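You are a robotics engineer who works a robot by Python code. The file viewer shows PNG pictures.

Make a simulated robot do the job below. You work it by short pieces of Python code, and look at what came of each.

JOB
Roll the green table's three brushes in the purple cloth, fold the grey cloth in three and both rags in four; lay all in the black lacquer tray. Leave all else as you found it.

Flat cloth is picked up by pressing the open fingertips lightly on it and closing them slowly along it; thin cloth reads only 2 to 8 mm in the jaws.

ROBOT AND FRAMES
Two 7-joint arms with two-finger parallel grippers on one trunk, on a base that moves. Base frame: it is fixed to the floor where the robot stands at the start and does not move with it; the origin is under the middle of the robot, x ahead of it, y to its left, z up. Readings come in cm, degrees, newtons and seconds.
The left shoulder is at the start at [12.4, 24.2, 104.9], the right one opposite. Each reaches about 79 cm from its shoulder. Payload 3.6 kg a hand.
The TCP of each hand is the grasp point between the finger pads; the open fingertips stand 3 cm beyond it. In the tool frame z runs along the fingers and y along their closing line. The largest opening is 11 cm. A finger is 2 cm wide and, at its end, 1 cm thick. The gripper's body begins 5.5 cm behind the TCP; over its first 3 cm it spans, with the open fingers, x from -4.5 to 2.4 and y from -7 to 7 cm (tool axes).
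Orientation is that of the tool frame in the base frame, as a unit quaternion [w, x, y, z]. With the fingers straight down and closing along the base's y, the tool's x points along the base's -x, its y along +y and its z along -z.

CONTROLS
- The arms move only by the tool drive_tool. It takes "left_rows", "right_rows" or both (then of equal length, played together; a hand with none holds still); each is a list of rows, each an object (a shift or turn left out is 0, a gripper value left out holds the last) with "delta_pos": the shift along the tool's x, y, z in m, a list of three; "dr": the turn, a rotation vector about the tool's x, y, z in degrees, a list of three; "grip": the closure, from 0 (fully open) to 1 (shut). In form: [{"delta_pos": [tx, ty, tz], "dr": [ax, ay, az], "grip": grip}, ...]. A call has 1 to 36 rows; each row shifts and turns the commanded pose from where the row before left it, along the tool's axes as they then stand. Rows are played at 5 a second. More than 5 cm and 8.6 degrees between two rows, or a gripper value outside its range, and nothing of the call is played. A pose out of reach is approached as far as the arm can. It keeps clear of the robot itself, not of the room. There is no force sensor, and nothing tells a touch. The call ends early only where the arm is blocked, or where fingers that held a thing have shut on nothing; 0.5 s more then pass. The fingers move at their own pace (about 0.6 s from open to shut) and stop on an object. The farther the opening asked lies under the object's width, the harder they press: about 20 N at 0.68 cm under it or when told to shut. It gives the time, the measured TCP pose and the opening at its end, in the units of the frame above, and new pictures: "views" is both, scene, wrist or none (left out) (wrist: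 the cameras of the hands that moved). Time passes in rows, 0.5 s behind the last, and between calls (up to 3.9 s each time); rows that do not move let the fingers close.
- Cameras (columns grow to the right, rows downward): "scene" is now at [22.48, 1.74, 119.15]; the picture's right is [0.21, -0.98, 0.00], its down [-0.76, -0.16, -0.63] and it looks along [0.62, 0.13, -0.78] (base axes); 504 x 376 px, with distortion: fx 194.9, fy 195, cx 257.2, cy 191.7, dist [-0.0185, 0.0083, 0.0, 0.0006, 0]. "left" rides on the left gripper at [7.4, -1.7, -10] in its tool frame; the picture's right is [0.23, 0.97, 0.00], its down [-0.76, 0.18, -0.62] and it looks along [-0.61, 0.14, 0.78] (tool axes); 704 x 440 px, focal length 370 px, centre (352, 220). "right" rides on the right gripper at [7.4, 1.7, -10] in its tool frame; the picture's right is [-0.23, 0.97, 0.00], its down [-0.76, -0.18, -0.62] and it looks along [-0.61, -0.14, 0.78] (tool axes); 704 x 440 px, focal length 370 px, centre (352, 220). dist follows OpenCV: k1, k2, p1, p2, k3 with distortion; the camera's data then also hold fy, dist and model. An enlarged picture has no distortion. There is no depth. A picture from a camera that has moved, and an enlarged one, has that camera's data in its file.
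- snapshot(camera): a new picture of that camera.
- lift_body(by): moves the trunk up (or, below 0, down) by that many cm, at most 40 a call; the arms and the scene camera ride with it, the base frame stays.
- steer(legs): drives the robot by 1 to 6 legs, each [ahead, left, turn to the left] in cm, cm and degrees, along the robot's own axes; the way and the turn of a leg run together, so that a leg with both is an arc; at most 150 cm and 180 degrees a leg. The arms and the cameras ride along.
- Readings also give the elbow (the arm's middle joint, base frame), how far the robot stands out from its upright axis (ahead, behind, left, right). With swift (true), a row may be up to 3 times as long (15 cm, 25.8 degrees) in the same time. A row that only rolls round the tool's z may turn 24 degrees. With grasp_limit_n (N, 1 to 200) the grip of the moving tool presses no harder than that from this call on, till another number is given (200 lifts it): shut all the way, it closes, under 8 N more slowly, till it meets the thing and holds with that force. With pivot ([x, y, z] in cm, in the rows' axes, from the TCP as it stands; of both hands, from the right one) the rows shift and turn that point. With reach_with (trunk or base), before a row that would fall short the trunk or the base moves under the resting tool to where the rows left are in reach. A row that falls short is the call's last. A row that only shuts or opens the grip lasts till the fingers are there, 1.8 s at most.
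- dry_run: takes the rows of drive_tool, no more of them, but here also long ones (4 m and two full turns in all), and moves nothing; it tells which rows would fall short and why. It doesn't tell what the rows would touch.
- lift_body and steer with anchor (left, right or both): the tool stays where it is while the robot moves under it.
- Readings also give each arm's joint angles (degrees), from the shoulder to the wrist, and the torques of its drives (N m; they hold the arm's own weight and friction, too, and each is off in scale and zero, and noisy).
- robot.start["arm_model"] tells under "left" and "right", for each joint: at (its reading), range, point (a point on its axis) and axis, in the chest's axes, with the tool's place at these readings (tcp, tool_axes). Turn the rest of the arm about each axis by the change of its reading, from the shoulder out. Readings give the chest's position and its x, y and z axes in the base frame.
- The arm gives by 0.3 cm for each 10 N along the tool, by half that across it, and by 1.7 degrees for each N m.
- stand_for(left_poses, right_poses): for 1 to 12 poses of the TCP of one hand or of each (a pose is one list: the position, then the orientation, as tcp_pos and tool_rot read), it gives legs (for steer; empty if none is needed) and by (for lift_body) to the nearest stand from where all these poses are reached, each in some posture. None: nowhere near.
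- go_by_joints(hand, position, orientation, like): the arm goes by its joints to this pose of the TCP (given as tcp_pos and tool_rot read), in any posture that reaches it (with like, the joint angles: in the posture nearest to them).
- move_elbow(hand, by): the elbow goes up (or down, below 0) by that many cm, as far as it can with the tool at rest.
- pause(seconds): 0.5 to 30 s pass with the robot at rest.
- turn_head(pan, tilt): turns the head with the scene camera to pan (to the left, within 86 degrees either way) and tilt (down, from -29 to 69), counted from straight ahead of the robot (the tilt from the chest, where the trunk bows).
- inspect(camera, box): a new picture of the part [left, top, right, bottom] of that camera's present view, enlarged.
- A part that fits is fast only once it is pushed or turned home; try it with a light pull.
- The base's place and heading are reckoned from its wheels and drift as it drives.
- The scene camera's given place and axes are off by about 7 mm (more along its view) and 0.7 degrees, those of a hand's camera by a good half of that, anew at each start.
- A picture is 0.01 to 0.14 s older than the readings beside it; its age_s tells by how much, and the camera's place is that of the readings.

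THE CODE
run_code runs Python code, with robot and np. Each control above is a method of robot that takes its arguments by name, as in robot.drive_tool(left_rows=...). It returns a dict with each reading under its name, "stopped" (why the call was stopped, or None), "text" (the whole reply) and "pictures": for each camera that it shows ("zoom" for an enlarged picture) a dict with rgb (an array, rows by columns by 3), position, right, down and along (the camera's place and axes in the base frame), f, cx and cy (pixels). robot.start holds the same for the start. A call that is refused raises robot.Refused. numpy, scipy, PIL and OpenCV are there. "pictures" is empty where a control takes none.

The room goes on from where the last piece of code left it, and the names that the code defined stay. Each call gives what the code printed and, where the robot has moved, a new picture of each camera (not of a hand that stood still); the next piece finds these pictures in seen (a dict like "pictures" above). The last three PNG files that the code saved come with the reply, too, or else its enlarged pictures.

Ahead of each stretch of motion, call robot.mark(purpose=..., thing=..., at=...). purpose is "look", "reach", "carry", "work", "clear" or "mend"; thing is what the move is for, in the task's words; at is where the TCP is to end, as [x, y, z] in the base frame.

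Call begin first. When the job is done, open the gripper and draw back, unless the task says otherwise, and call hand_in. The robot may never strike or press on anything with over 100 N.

Request:
begin()

```text
The code runs in /workdir/runs/start0.
clock: 0.0
left_tcp_pos: [36.81, 33.42, 96.06]
left_tool_rot: [0.003, 0.003, 1.0, 0.003]
left_grip_width: 11.0
left_joint angles: [19.9, 120.7, 7.0, 136.3, 144.5, -89.1, 69.5]
left_joint torques: [5.45, 9.08, 5.58, -3.01, 0.01, 0.02, 0.07]
left_elbow: [14.4, 50.8, 121.3]
right_tcp_pos: [34.32, -3.83, 98.33]
right_tool_rot: [-0.003, -0.004, 1.0, 0.003]
right_grip_width: 11.0
right_joint angles: [118.9, 18.3, -74.1, 126.3, -110.7, 121.7, -111.2]
right_joint torques: [9.44, 0.56, 6.08, -3.3, -0.04, -0.05, 0.24]
right_elbow: [42.0, -31.3, 111.99]
trunk travel left (down, up): [-16.8, 59.5]
robot x, y, heading: [0.2, 0.18, 0.1]
stands out: [49.0, 27.0, 59.0, 38.0]
chest position: [10.52, 0.01, 105.43]
chest axes: [[0.9568, 0.0, -0.2909], [0.0, 1.0, -0.0001], [0.2909, 0.0001, 0.9568]]
head pan, tilt: [12.2, 50.8]
at 0 s; pictures: scene, right, left
```

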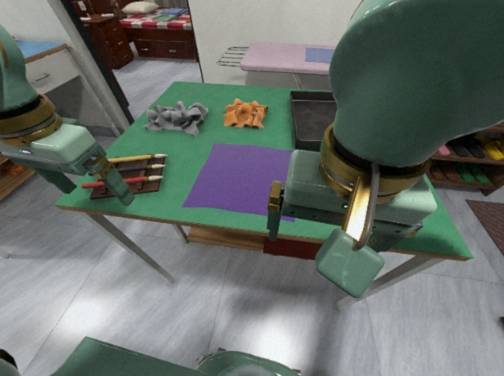

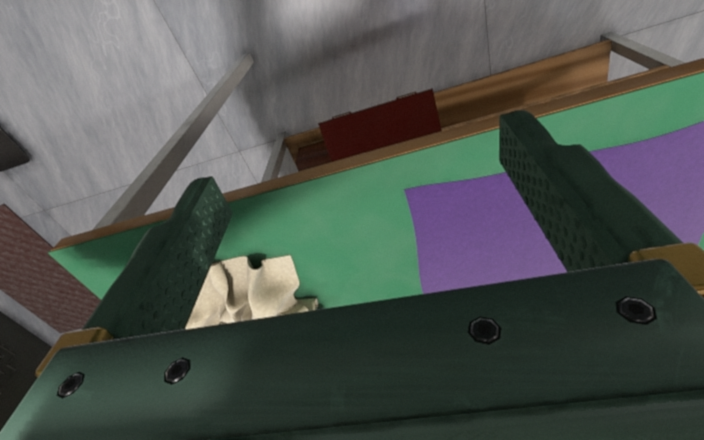

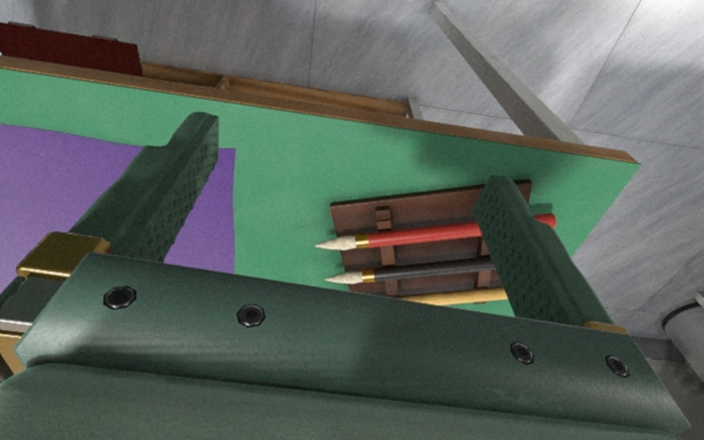

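```python
print({k:(v if k not in('pictures','arm_model','text') else '...') for k,v in robot.start.items()})
print(robot.start['arm_model'])
for k,p in robot.start['pictures'].items(): print(k,{a:b for a,b in p.items() if a!='rgb'})
import os; print(os.getcwd(), os.listdir('.'))
z=robot.inspect(camera='scene',box=[60,60,300,240])
z=robot.inspect(camera='scene',box=[250,60,490,270])
z=robot.inspect(camera='scene',box=[130,80,280,150])
```

```text
{'stopped': None, 'text': '...', 'clock': 0.0, 'left_tcp_pos': [36.81, 33.42, 96.06], 'left_tool_rot': [0.003, 0.003, 1.0, 0.003], 'left_grip_width': 11.0, 'left_joint angles': [19.9, 120.7, 7.0, 136.3, 144.5, -89.1, 69.5], 'left_joint torques': [5.45, 9.08, 5.58, -3.01, 0.01, 0.02, 0.07], 'left_elbow': [14.4, 50.8, 121.3], 'right_tcp_pos': [34.32, -3.83, 98.33], 'right_tool_rot': [-0.003, -0.004, 1.0, 0.003], 'right_grip_width': 11.0, 'right_joint angles': [118.9, 18.3, -74.1, 126.3, -110.7, 121.7, -111.2], 'right_joint torques': [9.44, 0.56, 6.08, -3.3, -0.04, -0.05, 0.24], 'right_elbow': [42.0, -31.3, 111.99], 'trunk travel left (down, up)': [-16.8, 59.5], 'robot x, y, heading': [0.2, 0.18, 0.1], 'stands out': [49.0, 27.0, 59.0, 38.0], 'chest position': [10.52, 0.01, 105.43], 'chest axes': [[0.9568, 0.0, -0.2909], [0.0, 1.0, -0.0001], [0.2909, 0.0001, 0.9568]], 'head pan, tilt': [12.2, 50.8], 'pictures': '...', 'arm_model': '...'}
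{'left': {'at': [19.89, 120.71, 6.97, 136.29, 144.46, -89.07, 69.54], 'range': [[-66.0, 170.0], [-23.0, 147.0], [-147.0, 147.0], [2.0, 144.0], [-164.0, 164.0], [-164.0, 164.0], [-172.0, 172.0]], 'point': [[1.93, 17.35, 0.02], [1.93, 24.16, 0.02], [0.3, 32.2, 4.51], [-0.88, 50.8, 16.27], [7.54, 46.28, 17.74], [22.15, 33.27, 16.84], [23.79, 33.3, 11.6]], 'axis': [[0.0, -1.0, -0.0001], [0.9402, 0.0, 0.3407], [0.1741, -0.8597, -0.4803], [0.4048, 0.5071, -0.7609], [-0.7461, 0.6642, 0.0457], [-0.9245, -0.3015, 0.2332], [-0.2984, -0.0058, 0.9544]], 'slides': [False, False, False, False, False, False, False], 'tcp': [27.82, 33.38, -1.29], 'tool_axes': [[-0.9545, 0.0051, -0.2983], [0.0031, 1.0, 0.0071], [0.2984, 0.0058, -0.9544]]}, 'right': {'at': [118.9, 18.33, -74.09, 126.26, -110.74, 121.75, -111.22], 'range': [[-66.0, 170.0], [-23.0, 147.0], [-147.0, 147.0], [2.0, 144.0], [-164.0, 164.0], [-164.0, 164.0], [-172.0, 172.0]], 'point': [[1.93, -17.38, 0.01], [1.93, -24.19, 0.01], [9.71, -27.13, 4.31], [28.24, -31.34, 15.46], [26.88, -22.01, 17.58], [19.34, -3.95, 18.36], [20.92, -3.92, 13.09]], 'axis': [[0.0, -1.0, -0.0001], [0.4837, 0.0001, -0.8752], [0.8308, -0.3146, 0.4591], [-0.5406, -0.2603, 0.8], [-0.3848, 0.9221, 0.04], [-0.6324, 0.3093, -0.7102], [0.2871, 0.0048, -0.9579]], 'slides': [False, False, False, False, False, False, False], 'tcp': [24.79, -3.86, 0.16], 'tool_axes': [[-0.9579, -0.0081, -0.2872], [-0.0092, 1.0, 0.0023], [0.2871, 0.0048, -0.9579]]}}
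scene {'position': array([ 22.48,   1.74, 119.15]), 'right': array([ 0.2116, -0.9774,  0.    ]), 'down': array([-0.7578, -0.1641, -0.6316]), 'along': array([ 0.6173,  0.1336, -0.7753]), 'f': 194.9, 'cx': 257.2, 'cy': 191.7, 'fy': 195.0, 'dist': array([-0.0185,  0.0083,  0.    ,  0.0006,  0.    ]), 'model': 'radial', 'age_s': 0.127}
right {'position': array([ 27.12,  -2.18, 108.45]), 'right': array([0.2204, 0.9754, 0.0034]), 'down': array([ 0.7648, -0.175 ,  0.62  ]), 'along': array([ 0.6053, -0.134 , -0.7846]), 'f': 370.2, 'cx': 352.0, 'cy': 220.0, 'age_s': 0.134}
left {'position': array([ 29.33,  31.6 , 106.03]), 'right': array([-0.2211,  0.9753,  0.0034]), 'down': array([0.7575, 0.1694, 0.6305]), 'along': array([ 0.6143,  0.142 , -0.7763]), 'f': 370.2, 'cx': 352.0, 'cy': 220.0, 'age_s': 0.134}
/workdir/runs/start0 ['now.json', '.link', '.new', '.mark', '.shown', 'printed.txt', 'pics']
at 0 s; pictures: 002_zoom.png, 003_zoom.png, 004_zoom.png
```

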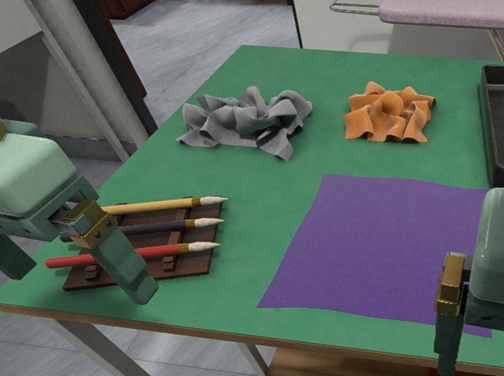

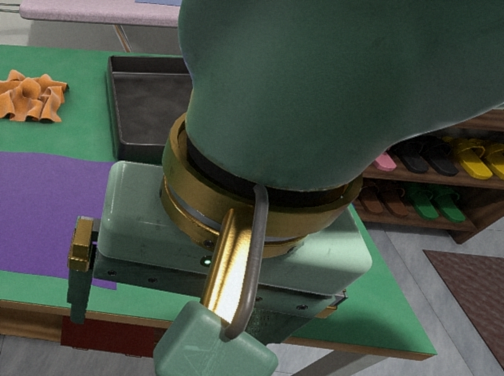

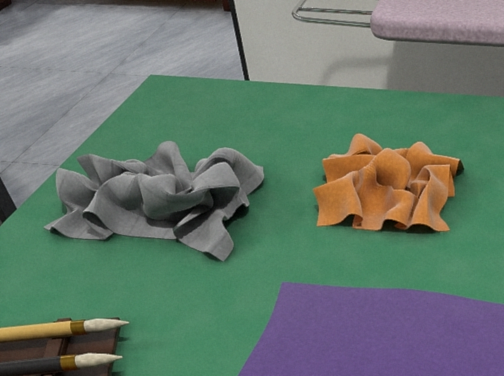

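```python
import cv2, json
from PIL import Image
from scipy.spatial.transform import Rotation as R
from scipy.spatial.transform import Slerp
np.set_printoptions(precision=2,suppress=True)
def ray(p,u,v):
    fx=p['f']; fy=p.get('fy',fx)
    if p.get('dist') is not None and np.any(np.array(p['dist'])!=0):
        K=np.array([[fx,0,p['cx']],[0,fy,p['cy']],[0,0,1.]])
        x,y=cv2.undistortPoints(np.array([[[u,v]]],float),K,np.array(p['dist'],float))[0,0]
    else: x,y=(u-p['cx'])/fx,(v-p['cy'])/fy
    d=np.array(p['right'])*x+np.array(p['down'])*y+np.array(p['along'])
    return np.array(p['position'],float),d/np.linalg.norm(d)
def onz(p,u,v,z):
    o,d=ray(p,u,v); return o+d*(z-o[2])/d[2]
def proj(p,X):
    X=np.atleast_2d(np.array(X,float))-np.array(p['position'])
    c=np.stack([X@np.array(p['right']),X@np.array(p['down']),X@np.array(p['along'])],1)
    x=c[:,0]/c[:,2];y=c[:,1]/c[:,2]
    if p.get('dist') is not None:
        k1,k2,p1,p2,k3=p['dist']; r2=x*x+y*y; s=1+k1*r2+k2*r2**2+k3*r2**3
        x,y=x*s+2*p1*x*y+p2*(r2+2*x*x), y*s+p1*(r2+2*y*y)+2*p2*x*y
    return np.stack([x*p['f']+p['cx'],y*p.get('fy',p['f'])+p['cy']],1)
def tri(*obs):
    A=np.zeros((3,3));b=np.zeros(3);rs=[]
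    for p,u,v in obs:
        o,d=ray(p,u,v);M=np.eye(3)-np.outer(d,d);A+=M;b+=M@o;rs.append((o,M))
    X=np.linalg.solve(A,b)
    return X,[round(float(np.linalg.norm(M@(X-o))),2) for o,M in rs]
P0=robot.start['pictures']
for k in P0: Image.fromarray(P0[k]['rgb']).resize((P0[k]['rgb'].shape[1]*2,P0[k]['rgb'].shape[0]*2),Image.BICUBIC).save(f'p0_{k}.png')
print(tri((P0['scene'],183,206),(P0['left'],235,149)))
print(tri((P0['scene'],294,220),(P0['right'],405,188)))
print(tri((P0['scene'],55,205),(P0['left'],640,164)))
print(tri((P0['scene'],472,257),(P0['right'],48,251)))
print(tri((P0['scene'],163,177),(P0['left'],315,246)))
```

```text
(array([45.57, 25.67, 79.31]), [0.18, 0.18])
(array([47.15, -1.56, 79.55]), [0.3, 0.3])
(array([40.13, 60.64, 77.18]), [0.08, 0.08])
(array([ 44.19, -35.13,  82.95]), [0.12, 0.12])
(array([51.73, 33.42, 82.1 ]), [0.1, 0.1])
at 0 s; pictures: p0_scene.png, p0_right.png, p0_left.png
```

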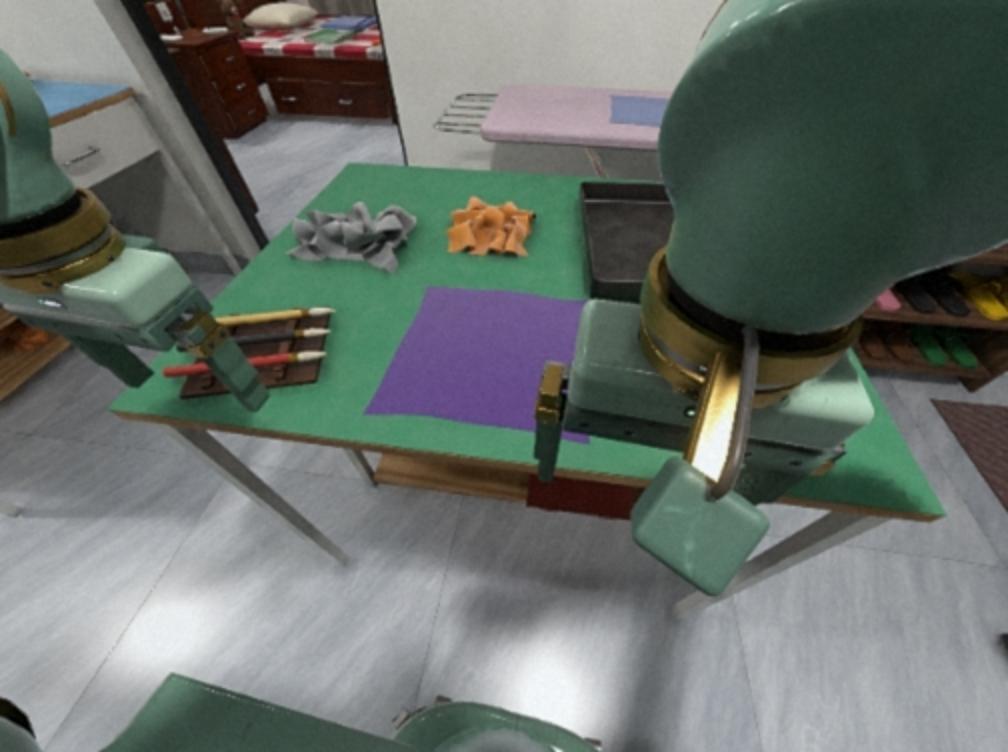

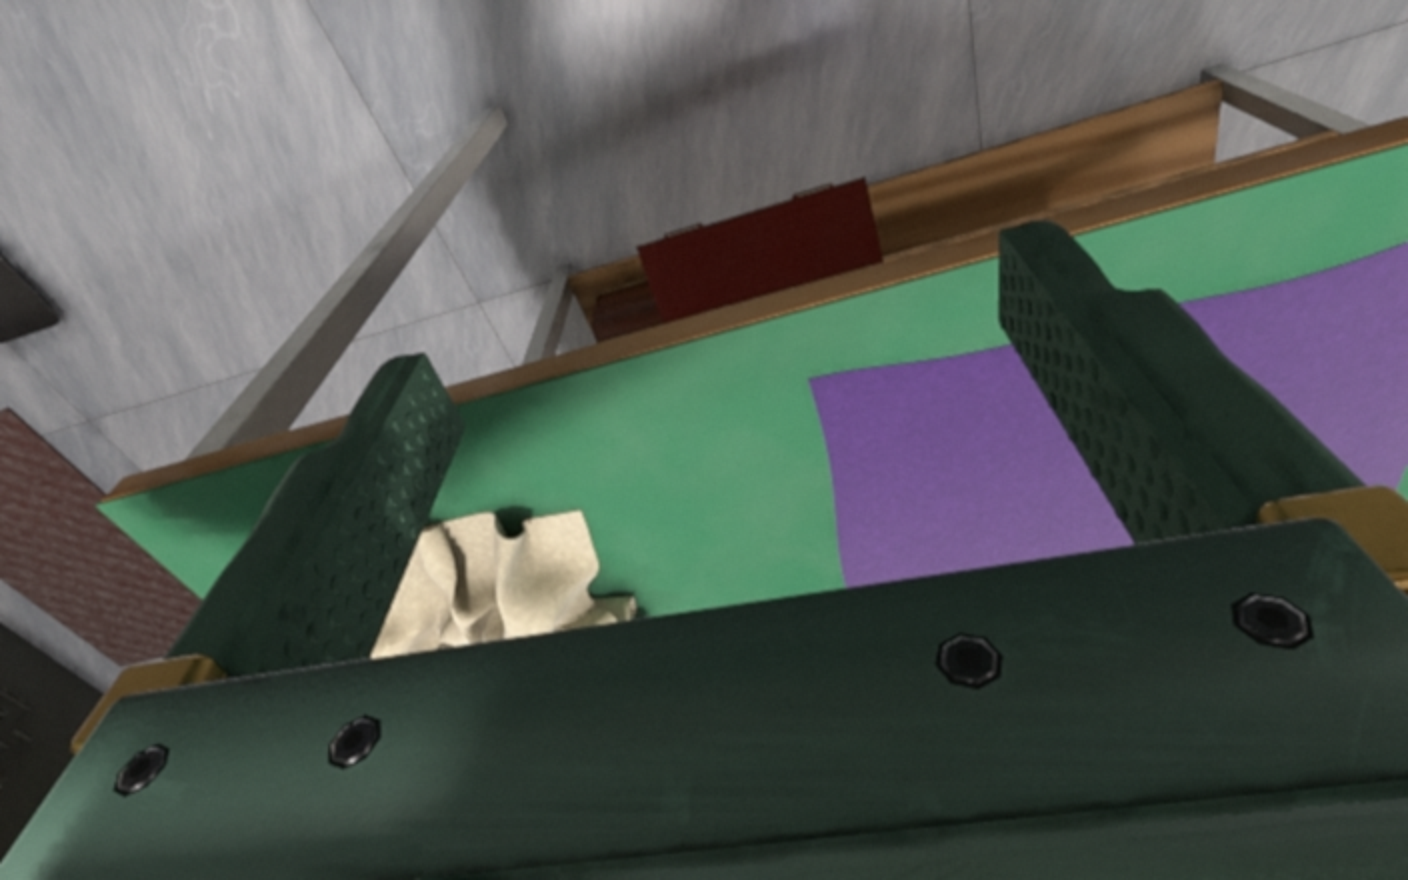

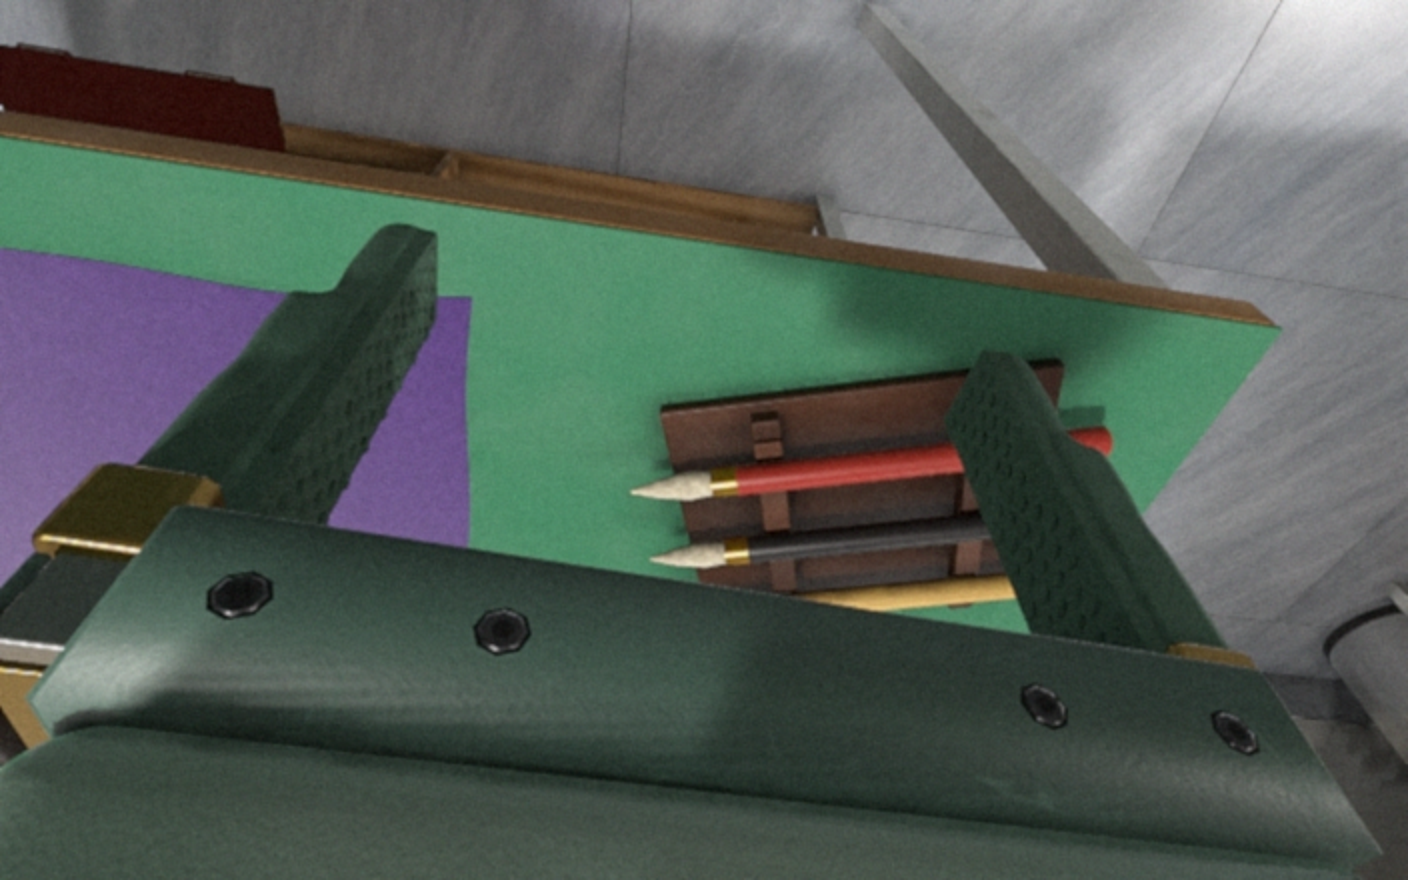

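```python
from PIL import ImageDraw
def topdown(p,z,xr=(35,110),yr=(-50,70),s=8,grid=5,name=None,interp=cv2.INTER_CUBIC):
    # picture: up = +x, left = +y
    H=int((xr[1]-xr[0])*s);W=int((yr[1]-yr[0])*s)
    X=xr[1]-(np.arange(H)+.5)/s; Y=yr[1]-(np.arange(W)+.5)/s
    XX,YY=np.meshgrid(X,Y,indexing='ij')
    pts=np.stack([XX.ravel(),YY.ravel(),np.full(XX.size,z)],1)
    uv=proj(p,pts)
    front=((pts-np.array(p['position']))@np.array(p['along']))>0
    uv[~front]=-1000
    uv=np.clip(uv,-5000,5000).reshape(H,W,2).astype(np.float32)
    im=cv2.remap(p['rgb'],uv[...,0],uv[...,1],interp)
    if name:
        I=Image.fromarray(im);d=ImageDraw.Draw(I,'RGBA')
        if grid:
          for x in range(int(np.ceil(xr[0]/grid)*grid),int(xr[1])+1,grid):
            r=(xr[1]-x)*s; d.line([(0,r),(W,r)],fill=(255,255,255,60)); d.text((2,r),str(x),fill=(255,255,0))
          for y in range(int(np.ceil(yr[0]/grid)*grid),int(yr[1])+1,grid):
            c=(yr[1]-y)*s; d.line([(c,0),(c,H)],fill=(255,255,255,60)); d.text((c+1,2),str(y),fill=(255,255,0))
        I.save(name)
    return im
for k in P0: topdown(P0[k],79.2,xr=(35,115),yr=(-55,70),s=9,name=f't_{k}.png')
```

```text
at 0 s; pictures: t_scene.png, t_right.png, t_left.png
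```

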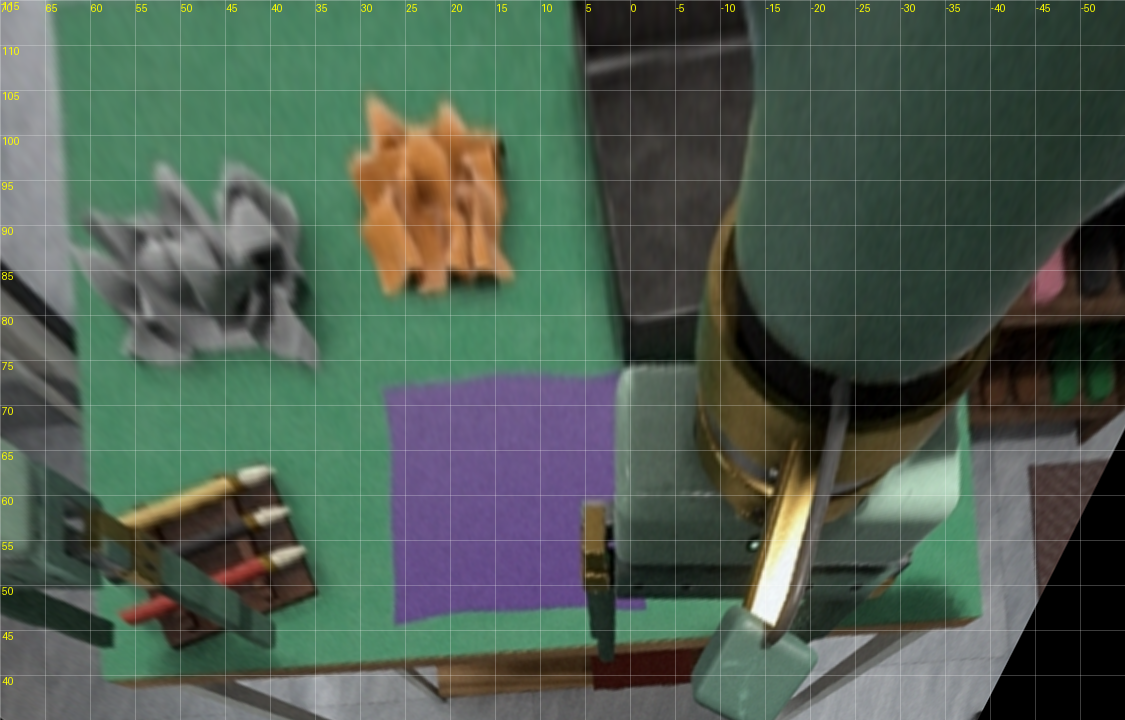

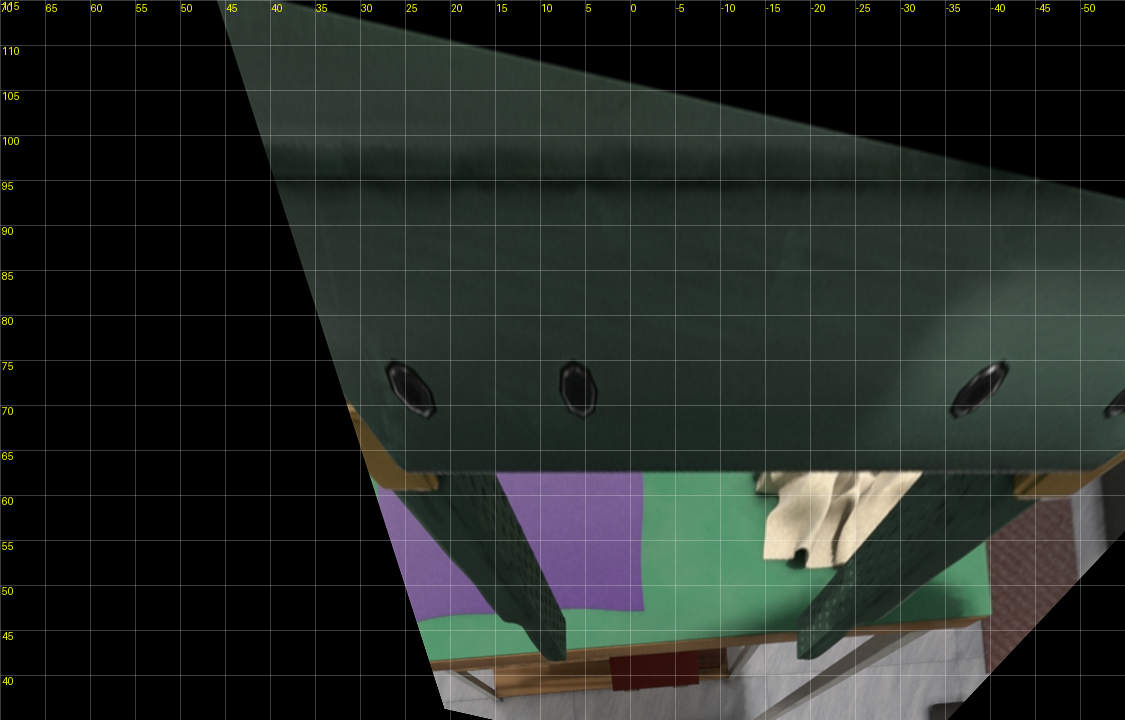

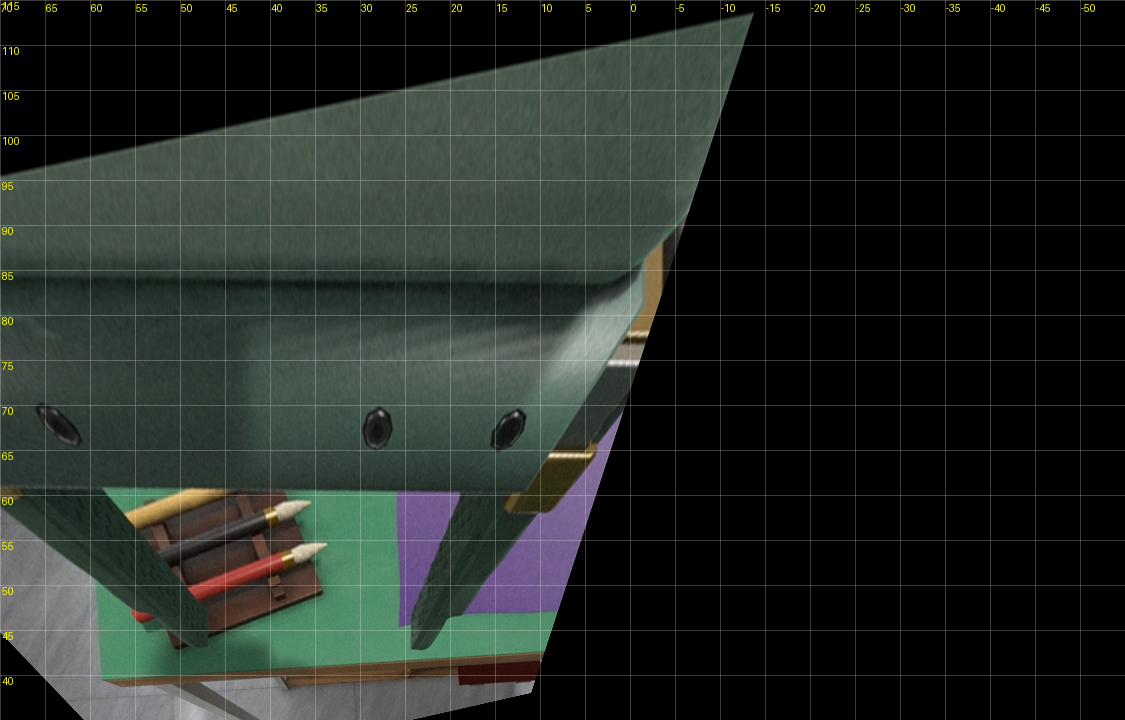

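```python
def zoom(cam,box,name=None,up=1):
    p=robot.inspect(camera=cam,box=[int(b) for b in box])['pictures']['zoom']
    if name:
        I=Image.fromarray(p['rgb'])
        if up!=1: I=I.resize((I.width*up,I.height*up),Image.BICUBIC)
        I.save(name)
    return p
zs=zoom('scene',[70,135,180,215],'a.png',2)
zl=zoom('left',[300,160,580,335],'b.png',2)
print({a:b for a,b in zs.items() if a!='rgb'},zs['rgb'].shape)
print({a:b for a,b in zl.items() if a!='rgb'},zl['rgb'].shape)
print(robot.snapshot(camera='scene')['text'])
```

```text
{'position': array([ 22.48,   1.74, 119.15]), 'right': array([ 0.21, -0.98,  0.  ]), 'down': array([-0.76, -0.16, -0.63]), 'along': array([ 0.62,  0.13, -0.78]), 'f': 877.1, 'cx': 852.4, 'cy': 264.0, 'age_s': 0.127} (376, 504, 3)
{'position': array([ 29.33,  31.6 , 106.03]), 'right': array([-0.22,  0.98,  0.  ]), 'down': array([0.76, 0.17, 0.63]), 'along': array([ 0.61,  0.14, -0.78]), 'f': 930.9, 'cx': 130.7, 'cy': 150.9, 'age_s': 0.134} (440, 704, 3)
taken
at 0 s; pictures: a.png, b.png
```

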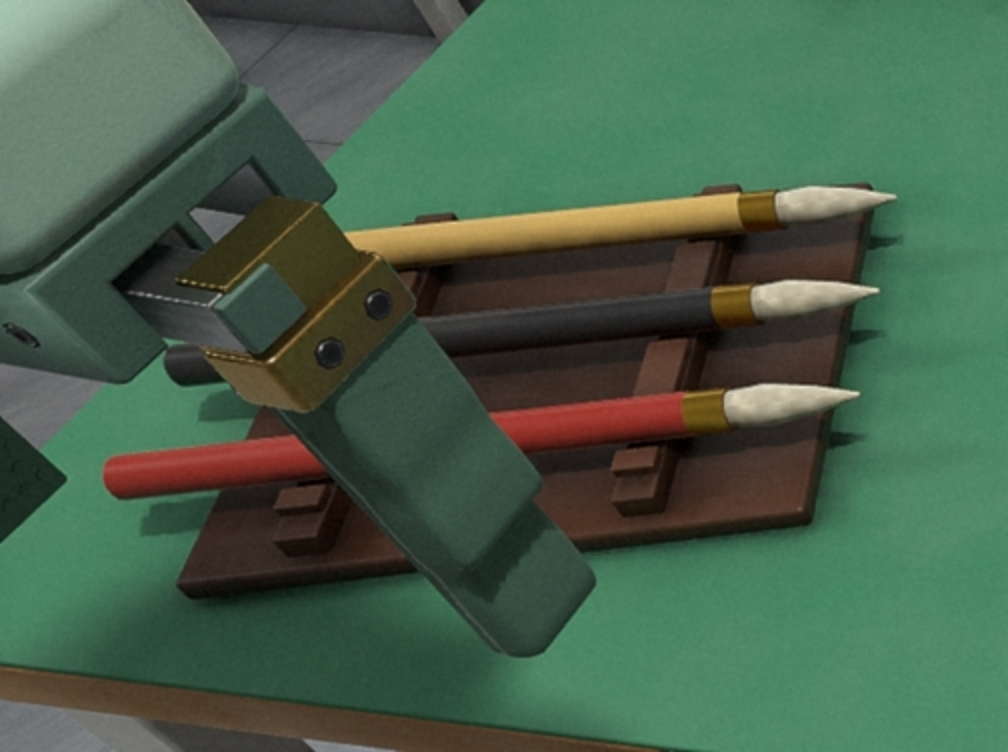

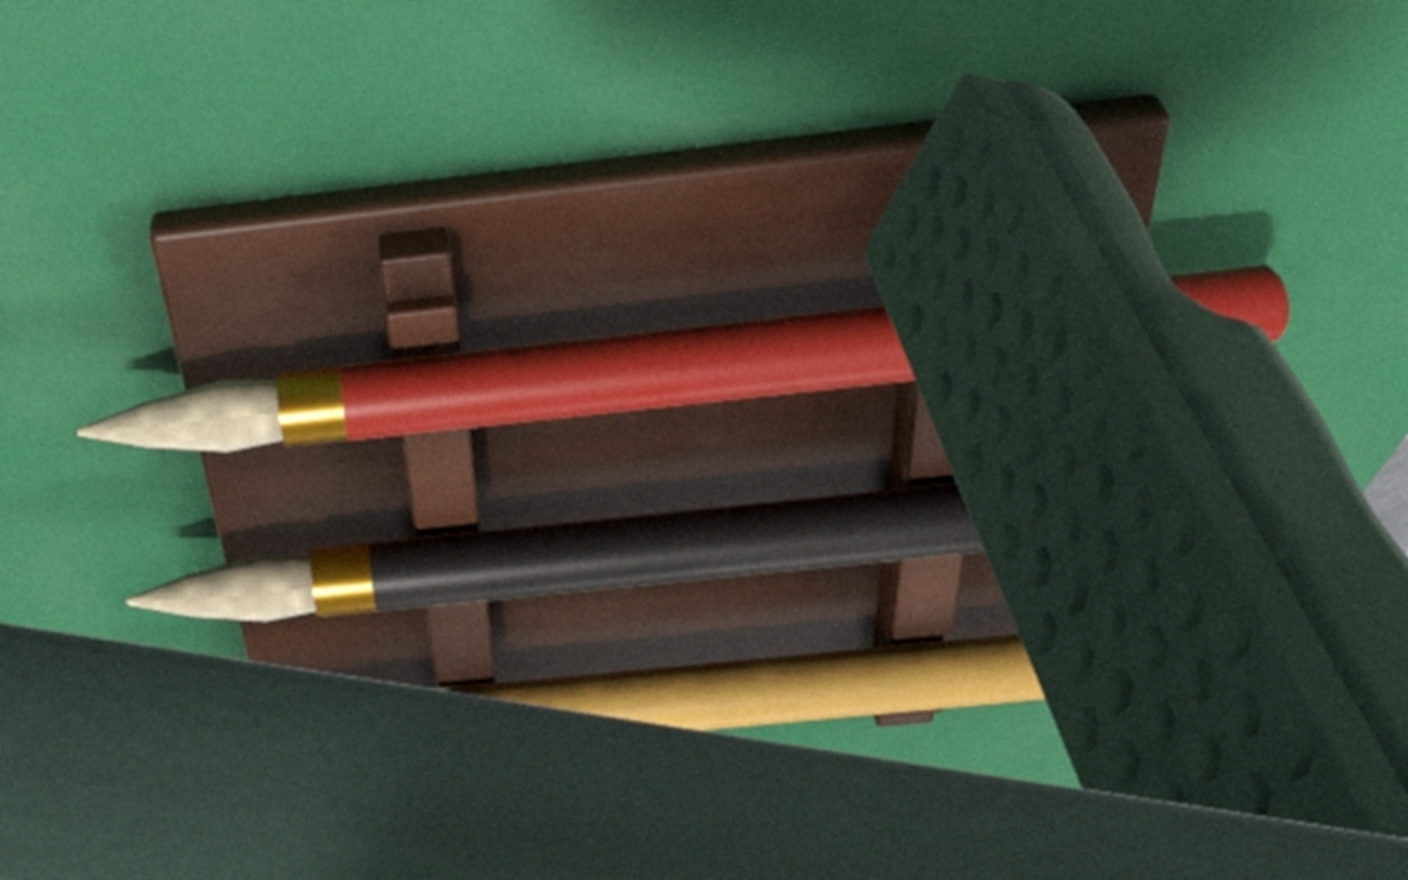

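```python
def h(p,u,v,up=2): return (p,(u+.5)/up-.5,(v+.5)/up-.5)
for n,a,b in [('redtip',(860,394),(78,433)),('blacktip',(880,290),(126,602)),('redferr',(686,413),(343,404)),('blkferr',(713,308),(372,578)),('redend',(112,479),(1275,300)),('boardcorner bottom',(811,524),(155,213))]:
    print(n,tri(h(zs,*a),h(zl,*b)))
for n,a in [('ytip',(897,197)),('yferr',(740,213)),('yend',(370,250)),('blkend',(173,366))]:
    print(n,onz(*h(zs,*a),82))

def q2R(q): return R.from_quat([q[1],q[2],q[3],q[0]])
def R2q(r):
    x,y,z,w=r.as_quat(); return [float(w),float(x),float(y),float(z)]
DOWN=q2R([0,0,1,0])
def rot(yaw=0,pitch=0,tilt=0,spin=0):
    # yaw about base z; pitch>0: fingers point to (yawed) +x ; tilt>0: fingers point to (yawed) +y ; spin about the fingers (as yaw)
    return R.from_euler('z',yaw,degrees=True)*R.from_euler('y',-pitch,degrees=True)*R.from_euler('x',tilt,degrees=True)*R.from_euler('z',spin,degrees=True)*DOWN
S={'last':robot.start}
CMD={h_:[np.array(robot.start[h_+'_tcp_pos']),q2R(robot.start[h_+'_tool_rot']),0.0] for h_ in('left','right')}
def W(mm): return float(np.clip(1-mm/11.0,0,1))   # opening in cm -> grip
def sync(r=None,hands=('left','right')):
    r=r or S['last']
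    for h_ in hands:
        if h_+'_tcp_pos' in r: CMD[h_][0]=np.array(r[h_+'_tcp_pos']);CMD[h_][1]=q2R(r[h_+'_tool_rot'])
def torows(start,poses):
    p,r,g=start;rows=[]
    for p2,r2,g2 in poses:
        rows.append({'delta_pos':[float(x) for x in r.inv().apply(np.array(p2)-p)/100],'dr':[float(x) for x in (r.inv()*r2).as_rotvec(degrees=True)],'grip':float(g2)})
        p,r=np.array(p2),r2
    return rows
print(rot(0,30).apply([0,0,1]),rot(0,0,30).apply([0,0,1]))
for yaw in (-70,110):
  for hand,pos in (('left',[49,44,84]),):
    rows=torows(CMD[hand],[(pos,rot(yaw),0.7)])
    print(robot.dry_run(**{hand+'_rows':rows})['text'])
```

```text
redtip (array([52.02, 33.49, 81.82]), [0.07, 0.07])
blacktip (array([56.13, 35.09, 81.88]), [0.07, 0.07])
redferr (array([50.12, 37.84, 82.04]), [0.09, 0.09])
blkferr (array([54.12, 39.41, 82.17]), [0.1, 0.1])
redend (array([44.78, 52.79, 81.53]), [0.11, 0.11])
boardcorner bottom (array([48.72, 34.16, 79.5 ]), [0.03, 0.03])
ytip [60.03 36.57 82.  ]
yferr [58.25 41.09 82.  ]
yend [54.21 51.47 82.  ]
blkend [48.53 53.7  82.  ]
[ 0.5   0.   -0.87] [ 0.    0.5  -0.87]
every row is in reach
every row is in reach
at 0 s; pictures: scene
```

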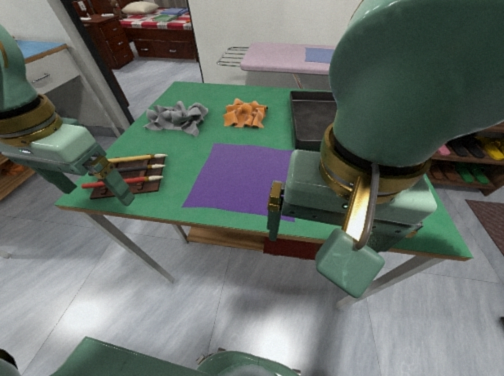

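```python
from scipy.interpolate import PchipInterpolator
def wp(p=None,r=None,w=None,v=4.0,n=None): return dict(p=p,r=r,w=w,v=v,n=n)
def expand(starts,wps,smooth=True,amax=8.0):
    """starts: {hand:[p,r,g]}, wps: {hand:[wp..]} (equal count). -> {hand:[(p,r,g)..]}"""
    K={}
    for hd,l in wps.items():
        p,r,g=starts[hd];k=[(np.array(p,float),r,g)]
        for a in l:
            p=np.array(a['p'],float) if a['p'] is not None else p; r=a['r'] if a['r'] is not None else r; g=W(a['w']) if a['w'] is not None else g
            k.append((np.array(p,float),r,g))
        K[hd]=k
    m=len(next(iter(wps.values())));ns=[]
    for i in range(m):
        n=1
        for hd,k in K.items():
            a=wps[hd][i]
            n=max(n,a['n'] or 1,int(np.ceil(np.linalg.norm(k[i+1][0]-k[i][0])/a['v']-1e-6)),int(np.ceil(np.degrees((k[i][1].inv()*k[i+1][1]).magnitude())/amax-1e-6)))
        ns.append(n)
    while True:
        T=np.r_[0,np.cumsum(ns)];t=np.arange(1,T[-1]+1);out={};bad=set()
        for hd,k in K.items():
            P=np.array([a[0] for a in k])
            pp=PchipInterpolator(T,P)(t) if smooth and m>1 else np.stack([np.interp(t,T,P[:,j]) for j in range(3)],1)
            rr=Slerp(T,R.concatenate([a[1] for a in k]))(t); gg=np.interp(t,T,[a[2] for a in k])
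            d=np.linalg.norm(np.diff(np.vstack([P[0],pp]),axis=0),axis=1)
            for j in np.where(d>4.9)[0]: bad.add(int(np.searchsorted(T,j+1)-1))
            out[hd]=[(pp[j],rr[j],gg[j]) for j in range(len(t))]
        if not bad: return out
        for b in bad: ns[b]+=1
def brief(r):
    s=f"t={r.get('clock')} stopped={r.get('stopped')}"
    for hd in('left','right'):
        if hd+'_tcp_pos' in r:
            s+=f"\n {hd}: {r[hd+'_tcp_pos']} err={np.array(r[hd+'_tcp_pos'])-CMD[hd][0]} aerr={np.degrees((q2R(r[hd+'_tool_rot'])*CMD[hd][1].inv()).magnitude()):.1f} w={r[hd+'_grip_width']} q={r.get(hd+'_joint angles')} tq={r.get(hd+'_joint torques')}"
    print(s)
def play(poses,views='none',quiet=False,**kw):
    n=len(next(iter(poses.values())));i=0
    while i<n:
        m=min(36,n-i) if n-i<=36 else int(np.ceil((n-i)/np.ceil((n-i)/36)))
        a={hd+'_rows':torows(CMD[hd],l[i:i+m]) for hd,l in poses.items()}
        r=robot.drive_tool(**a,views=views if i+m>=n else 'none',**kw)
        for hd,l in poses.items(): CMD[hd]=[np.array(l[i+m-1][0]),l[i+m-1][1],l[i+m-1][2]]
        S['last']=r;i+=m
        if r['stopped']:
            print('STOPPED',r['text']); sync(r,poses.keys()); raise RuntimeError('stopped')
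    if not quiet: brief(r)
    return r
def dry(poses,starts=None):
    a={}
    n=len(next(iter(poses.values())));idx=sorted(set(np.linspace(0,n-1,min(n,36)).round().astype(int)))
    for hd,l in poses.items(): a[hd+'_rows']=torows(CMD[hd],[l[j] for j in idx])
    return robot.dry_run(**a)['text']
def plan(L=None,Rr=None,**k):
    w={}
    if L: w['left']=L
    if Rr: w['right']=Rr
    return expand(CMD,w,**k)
def go(L=None,Rr=None,views='none',smooth=True,check=True,quiet=False,**kw):
    ps=plan(L,Rr,smooth=smooth)
    if check:
        t=dry(ps)
        if 'every row is in reach' not in t or 'short' in t: print(t); raise RuntimeError('not in reach')
    return play(ps,views=views,quiet=quiet,**kw)
bd=np.array([np.cos(np.radians(110.5)),np.sin(np.radians(110.5)),0])
gred=np.array([52.02,33.49,82])+11*bd
robot.mark(purpose='reach',thing='red brush',at=[float(gred[0]),float(gred[1]),90])
r=go([wp([gred[0],gred[1],90.5],rot(-69.5),3.2)],[wp([38,-32,97],rot(60))],views='both')
print(r['text'])
```

```text
right hand would fall short: row 6, 7, 8, 9 (row 6: joint 7 at its end (1 is at the shoulder); short by 1.7 cm and 4.0 degrees; another posture of the arm reaches the last pose; with reach_with the robot looks for a place from which the rows are in reach)
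Traceback (most recent call last):
  File "code6", line 68, in <module>
    r=go([wp([gred[0],gred[1],90.5],rot(-69.5),3.2)],[wp([38,-32,97],rot(60))],views='both')
  File "code6", line 63, in go
    if 'every row is in reach' not in t or 'short' in t: print(t); raise RuntimeError('not in reach')
                                                                   ^^^^^^^^^^^^^^^^^^^^^^^^^^^^^^^^^^
RuntimeError: not in reach
at 0 s; pictures: scene
```

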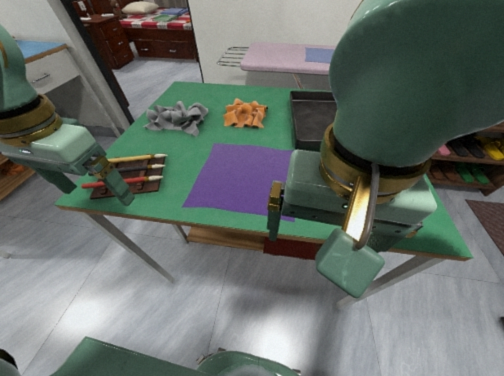

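```python
from scipy.optimize import least_squares
AM=robot.start['arm_model']
def chest(r=None):
    r=r or S['last']; return np.array(r['chest position']),np.array(r['chest axes']).T
def fk(hd,q,ch=None,full=False):
    m=AM[hd];Rm=np.eye(3);t=np.zeros(3);pts=[]
    for i in range(7):
        a=np.array(m['axis'][i]);a/=np.linalg.norm(a);p=np.array(m['point'][i])
        pts.append((Rm@p+t,Rm@a))
        Ri=R.from_rotvec(a*np.radians(q[i]-m['at'][i])).as_matrix()
        t=Rm@(p-Ri@p)+t;Rm=Rm@Ri
    c,A=ch or chest()
    P=c+A@(Rm@np.array(m['tcp'])+t);M=A@Rm@np.array(m['tool_axes']).T
    if full: return P,R.from_matrix(M),[(c+A@a,A@b) for a,b in pts]
    return P,R.from_matrix(M)
def ik(hd,p,r,q0,ch=None,reg=0.003):
    rg=np.array(AM[hd]['range']);q0=np.clip(q0,rg[:,0]+1.01,rg[:,1]-1.01)
    def f(q):
        P,M=fk(hd,q,ch);return np.r_[P-p,(M*r.inv()).as_rotvec()*20,reg*(q-q0)]
    s=least_squares(f,q0,bounds=(rg[:,0]+1,rg[:,1]-1),max_nfev=40)
    return s.x,float(np.linalg.norm(s.fun[:6]))
print(fk('left',robot.start['left_joint angles'])[0],fk('right',robot.start['right_joint angles'])[0])
for hd,y,yaws in (('left',18,(-90,90)),('right',6,(90,-90))):
  for yaw in yaws:
    for br in (0,1):
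      for x in (52,66):
        q0=np.array([70,80,-30,100,120,-100,0.]) if hd=='left' else np.array([70,80,-30,100,-120,100,0.])
        if br: q0[5]*=-1; q0[4]=q0[4]*0.3
        best=None
        for q7 in(-120,0,120):
            q0[6]=q7
            q,e=ik(hd,np.array([x,y,83]),rot(0,0,0,yaw),q0)
            if best is None or e<best[1]-0.01: best=(q,e)
        q=best[0];out=[]
        for pt in (50,-50):
            rr=rot(0,pt,0,yaw); qq,e=ik(hd,np.array([x,y,81])-2*rr.apply([0,0,1]),rr,q); out.append((qq.round(),round(e,2)))
        print(hd,yaw,br,x,q.round(),round(best[1],2),out)
```

```text
[36.75 33.38 96.11] [34.25 -3.84 98.36]
left -90 0 52 [  96.   42.  -81.  108.  121. -115.   13.] 0.01 [(array([  81.,   51.,  -87.,  139.,   50., -107.,   32.]), 0.0), (array([  97.,   27.,  -91.,   68.,  163., -138.,    8.]), 5.04)]
left -90 0 66 [  95.   23.  -73.   64.  115. -119.  -11.] 0.01 [(array([ 77.,  41., -72., 110.,  48., -88.,   4.]), 0.0), (array([ 100.,    0.,  -82.,   11.,  163., -163.,   -4.]), 8.28)]
left -90 1 52 [ 114.   41. -104.  108. -116.   95.  127.] 0.01 [(array([ 126.,   44., -126.,  135., -163.,   82.,  171.]), 4.05), (array([ 109.,   14., -122.,   49., -100.,  146.,   62.]), 0.01)]
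left -90 1 66 [ 119.   20. -122.   64.  -91.   85.  102.] 0.01 [(array([ 119.,   36., -124.,  108., -163.,   66.,  171.]), 0.8), (array([ 105.,   -1., -135.,   11., -102.,  151.,   38.]), 8.27)]
left 90 0 52 [  80.   38.  -61.  108.  124. -137. -156.] 0.0 [(array([  66.,   50.,  -72.,  139.,   49., -111., -156.]), 0.01), (array([  97.,   27.,  -90.,   68.,  163., -139., -171.]), 5.04)]
left 90 0 66 [  99.   24.  -80.   64.  117. -113.  167.] 0.01 [(array([ 60.,  33., -49., 110.,  44., -95., 171.]), 0.01), (array([ 100.,   -0.,  -87.,    9.,  163., -159.,  171.]), 8.32)]
left 90 1 52 [ 109.   42.  -98.  108. -122.  100.  -55.] 0.01 [(array([ 141.,   23., -146.,  136., -163.,   74.,   21.]), 3.05), (array([ 108.,   15., -119.,   49., -105.,  148., -119.]), 0.01)]
left 90 1 66 [ 119.   20. -121.   64.  -91.   85.  -78.] 0.0 [(array([ 132.,   24., -145.,  109., -163.,   56.,   17.]), 0.19), (array([ 105.,   -1., -135.,   11., -102.,  151., -142.]), 8.27)]
right 90 0 52 [  87.   -2.  -70.   79. -163.  133.  115.] 0.0 [(array([ 114.,   -5., -111.,  105., -163.,  106.,  171.]), 2.68), (array([  97.,  -22.,  -85.,   12., -142.,  162.,   59.]), 3.05)]
right 90 0 66 [ 103.  -22.  -83.   15. -133.  105.   94.] 0.98 [(array([ 108.,   -2., -111.,   82., -163.,   84.,  167.]), 0.01), (array([ 101.,  -17.,  -89.,   11., -117.,  131.,   78.]), 12.55)]
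right 90 1 52 [  96.    0.  -81.   80.  118. -119.   28.] 0.01 [(array([  92.,    1.,  -97.,  109.,   72., -129.,   60.]), 0.0), (array([  94.,  -22.,  -66.,   13.,  163., -163.,   26.]), 3.18)]
right 90 1 66 [ 101.  -22.  -72.   16.  103. -107.  -19.] 1.0 [(array([  88.,    1.,  -85.,   82.,   52., -100.,   23.]), 0.0), (array([  97.,  -18.,  -46.,   11.,  120., -139.,   -1.]), 12.55)]
right -90 0 52 [  90.   -1.  -73.   79. -157.  129.  -61.] 0.0 [(array([ 120.,   -8., -120.,  109., -163.,  100.,    9.]), 0.01), (array([  97.,  -22.,  -87.,   12., -140.,  161., -120.]), 3.05)]
right -90 0 66 [ 103.  -22.  -83.   15. -132.  105.  -86.] 0.99 [(array([ 108.,   -2., -111.,   82., -163.,   84.,  -13.]), 0.01), (array([ 101.,  -17.,  -91.,   11., -115.,  131., -102.]), 12.55)]
right -90 1 52 [  86.   -2.  -68.   80.  115. -136. -145.] 0.01 [(array([  83.,    2.,  -90.,  109.,   67., -135., -125.]), 0.0), (array([  94.,  -22.,  -66.,   13.,  163., -163., -154.]), 3.18)]
right -90 1 66 [ 101.  -22.  -72.   16.  103. -107.  161.] 1.0 [(array([  59.,  -11.,  -48.,   82.,   19., -103.,  171.]), 0.01), (array([ 102.,  -17.,  -93.,   11.,  162., -130.,  171.]), 12.56)]
at 0 s; pictures: none, as the robot has not moved
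```

```python
pR=np.array([36,-33,99.]);rR=rot(75)
qq,e=ik('right',pR,rR,np.array([70,70,-50,125,120,-110,0.]))
print(qq,e,fk('right',qq,full=True)[2][3][0])
q0=np.array(robot.start['right_joint angles'])
for s in np.linspace(0,1,11): print(fk('right',q0+(qq-q0)*s)[0])
```

```text
[ 148.1    80.89 -103.03  135.08  163.   -132.19   30.1 ] 0.03362764647764809 [ 18.63 -54.54 109.49]
[34.25 -3.84 98.36]
[30.19 -2.48 99.81]
[ 27.07   0.06 104.42]
[ 27.88   2.71 111.33]
[ 33.75   3.44 117.76]
[ 42.65   0.45 120.54]
[ 50.4   -6.25 118.22]
[ 53.24 -14.74 112.09]
[ 50.18 -22.61 105.32]
[ 43.3  -28.63 100.73]
[ 36.01 -32.99  98.98]
at 0 s; pictures: none, as the robot has not moved
```

```python
def sols(hd,p,r,ch=None,br=-1,n=14,seed=0):
    rg=np.array(AM[hd]['range']);rs=np.random.RandomState(seed);out=[]
    for i in range(n):
        q0=np.array([rs.uniform(0,130),rs.uniform(10,110),rs.uniform(-110,20),100,-br*rs.uniform(30,150),br*100,rs.uniform(-120,120)])
        q,e=ik(hd,np.array(p,float),r,q0,ch,reg=0.0005)
        if e<0.1 and q[5]*br>0: out.append((round(float(np.min(np.minimum(q-rg[:,0],rg[:,1]-q))),0),q.round(),fk(hd,q,ch,True)[2][3][0].round()))
    return sorted(out,key=lambda a:-a[0])
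for p,r_ in (([40,-34,96],rot(0,15,0,75)),):
    for s in sols('right',p,r_): print(s)
print()
for s in sols('right',[52,6,83],rot(90)): print(s)
```

```text
(5.0, array([  80.,   84.,  -39.,  139.,  138., -123.,   21.]), array([ 18., -55., 105.]))
(5.0, array([  69.,   83.,  -27.,  139.,  139., -127.,   24.]), array([ 18., -55., 104.]))
(5.0, array([  96.,   86.,  -55.,  139.,  136., -120.,   19.]), array([ 17., -55., 106.]))
(5.0, array([  55.,   72.,   -7.,  139.,  153., -150.,   41.]), array([ 21., -54.,  99.]))
(5.0, array([ 113.,   86.,  -73.,  139.,  135., -118.,   18.]), array([ 17., -55., 106.]))
(5.0, array([  68.,   82.,  -25.,  139.,  140., -128.,   24.]), array([ 18., -55., 103.]))
(5.0, array([ 26., 124.,  -2., 139., 127., -70., -10.]), array([ 12., -50., 122.]))
(5.0, array([  76.,   84.,  -34.,  139.,  138., -124.,   22.]), array([ 18., -55., 104.]))
(5.0, array([  68.,   82.,  -25.,  139.,  140., -128.,   24.]), array([ 18., -55., 103.]))
(5.0, array([ 114.,   86.,  -74.,  139.,  135., -118.,   18.]), array([ 17., -55., 106.]))
(5.0, array([ 25., 110.,   6., 139., 128., -88.,   0.]), array([ 14., -53., 116.]))
(5.0, array([ 26., 120.,   0., 139., 127., -76.,  -7.]), array([ 13., -51., 121.]))
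(5.0, array([  62.,   80.,  -18.,  139.,  142., -132.,   27.]), array([ 19., -55., 102.]))
(5.0, array([ 26., 119.,   0., 139., 127., -76.,  -6.]), array([ 13., -51., 120.]))

(24.0, array([  99.,    1.,  -85.,   79.,  119., -114.,   26.]), array([ 43., -22., 101.]))
(24.0, array([ 103.,    1.,  -91.,   79.,  121., -107.,   23.]), array([ 44., -22., 103.]))
(24.0, array([ 105.,    1.,  -93.,   79.,  122., -105.,   22.]), array([ 44., -22., 104.]))
(24.0, array([ 103.,    1.,  -90.,   79.,  121., -109.,   24.]), array([ 44., -22., 103.]))
(23.0, array([  97.,    0.,  -83.,   79.,  118., -117.,   27.]), array([ 43., -21., 100.]))
(23.0, array([  93.,   -0.,  -77.,   79.,  117., -124.,   30.]), array([ 43., -21.,  98.]))
(23.0, array([109.,   0., -99.,  79., 124., -99.,  19.]), array([ 44., -21., 106.]))
(23.0, array([  97.,    0.,  -83.,   79.,  118., -117.,   27.]), array([ 43., -21., 100.]))
(22.0, array([  91.,   -1.,  -74.,   79.,  116., -128.,   32.]), array([ 43., -21.,  97.]))
(22.0, array([  92.,   -1.,  -76.,   79.,  117., -125.,   31.]), array([ 43., -21.,  98.]))
(22.0, array([  91.,   -1.,  -74.,   79.,  116., -128.,   32.]), array([ 42., -21.,  97.]))
(21.0, array([  89.,   -2.,  -72.,   79.,  116., -131.,   33.]), array([ 42., -21.,  96.]))
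(20.0, array([  84.,   -3.,  -66.,   79.,  115., -140.,   37.]), array([ 41., -20.,  94.]))
(13.0, array([  79.,   -6.,  -59.,   79.,  116., -151.,   42.]), array([ 40., -18.,  92.]))
at 0 s; pictures: none, as the robot has not moved
```

```python
pR=[41,-34,97];rR=rot(0,15,0,75)
robot.mark(purpose='look',thing='black lacquer tray and cream rag',at=pR)
r=robot.go_by_joints(hand='right',position=pR,orientation=R2q(rR),like=[80,84,-39,138,138,-123,21])
S['last']=r;CMD['right'][0]=np.array(pR,float);CMD['right'][1]=rR;brief(r)
robot.mark(purpose='reach',thing='red brush',at=[float(gred[0]),float(gred[1]),90.5])
r=go([wp([gred[0],gred[1],90.5],rot(-69.5),3.2)])
print(r['text'])
```

```text
t=5.5 stopped=None
 left: [36.78, 33.41, 96.08] err=[-0.03 -0.01  0.02] aerr=0.0 w=11.0 q=[19.9, 120.7, 6.9, 136.3, 144.5, -89.1, 69.5] tq=[5.3, 9.51, 5.28, -2.94, 0.01, 0.04, 0.06]
 right: [41.07, -34.0, 96.95] err=[ 0.07  0.   -0.05] aerr=0.4 w=11.0 q=[84.1, 81.8, -40.8, 136.5, 140.2, -126.9, 23.2] tq=[5.56, 4.3, 5.5, -2.64, -0.13, -0.17, 0.27]
t=7.9 stopped=None
 left: [48.16, 43.79, 90.49] err=[-0.01 -0.   -0.01] aerr=0.4 w=3.2 q=[-14.9, 110.6, 27.2, 105.2, 134.5, -95.4, -16.6] tq=[9.69, 9.9, 6.77, -1.42, -0.12, 0.1, 0.08]
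 right: [41.07, -33.99, 96.95] err=[ 0.07  0.01 -0.05] aerr=0.4 w=11.0 q=[84.2, 81.7, -40.9, 136.4, 140.2, -127.0, 23.4] tq=[4.9, 3.53, 5.59, -2.59, -0.28, -0.05, 0.16]
clock: 7.9
left_tcp_pos: [48.16, 43.79, 90.49]
left_tool_rot: [0.0, 0.569, 0.823, -0.003]
left_grip_width: 3.2
left_joint angles: [-14.9, 110.6, 27.2, 105.2, 134.5, -95.4, -16.6]
left_joint torques: [9.69, 9.9, 6.77, -1.42, -0.12, 0.1, 0.08]
left_elbow: [21.01, 52.9, 113.89]
right_tcp_pos: [41.07, -33.99, 96.95]
right_tool_rot: [0.105, -0.602, 0.788, -0.077]
right_grip_width: 11.0
right_joint angles: [84.2, 81.7, -40.9, 136.4, 140.2, -127.0, 23.4]
right_joint torques: [4.9, 3.53, 5.59, -2.59, -0.28, -0.05, 0.16]
right_elbow: [19.11, -54.8, 104.51]
left joints allow a turn about the tool's z of: [160.0, -220.0]
trunk travel left (down, up): [-16.8, 59.5]
robot x, y, heading: [0.2, 0.18, 0.1]
stands out: [54.0, 27.0, 60.0, 62.0]
chest position: [10.5, 0.0, 105.45]
chest axes: [[0.9569, 0.0, -0.2905], [0.0, 1.0, 0.0], [0.2905, 0.0, 0.9569]]
head pan, tilt: [12.2, 50.8]
at 8 s; pictures: scene, right, left
```

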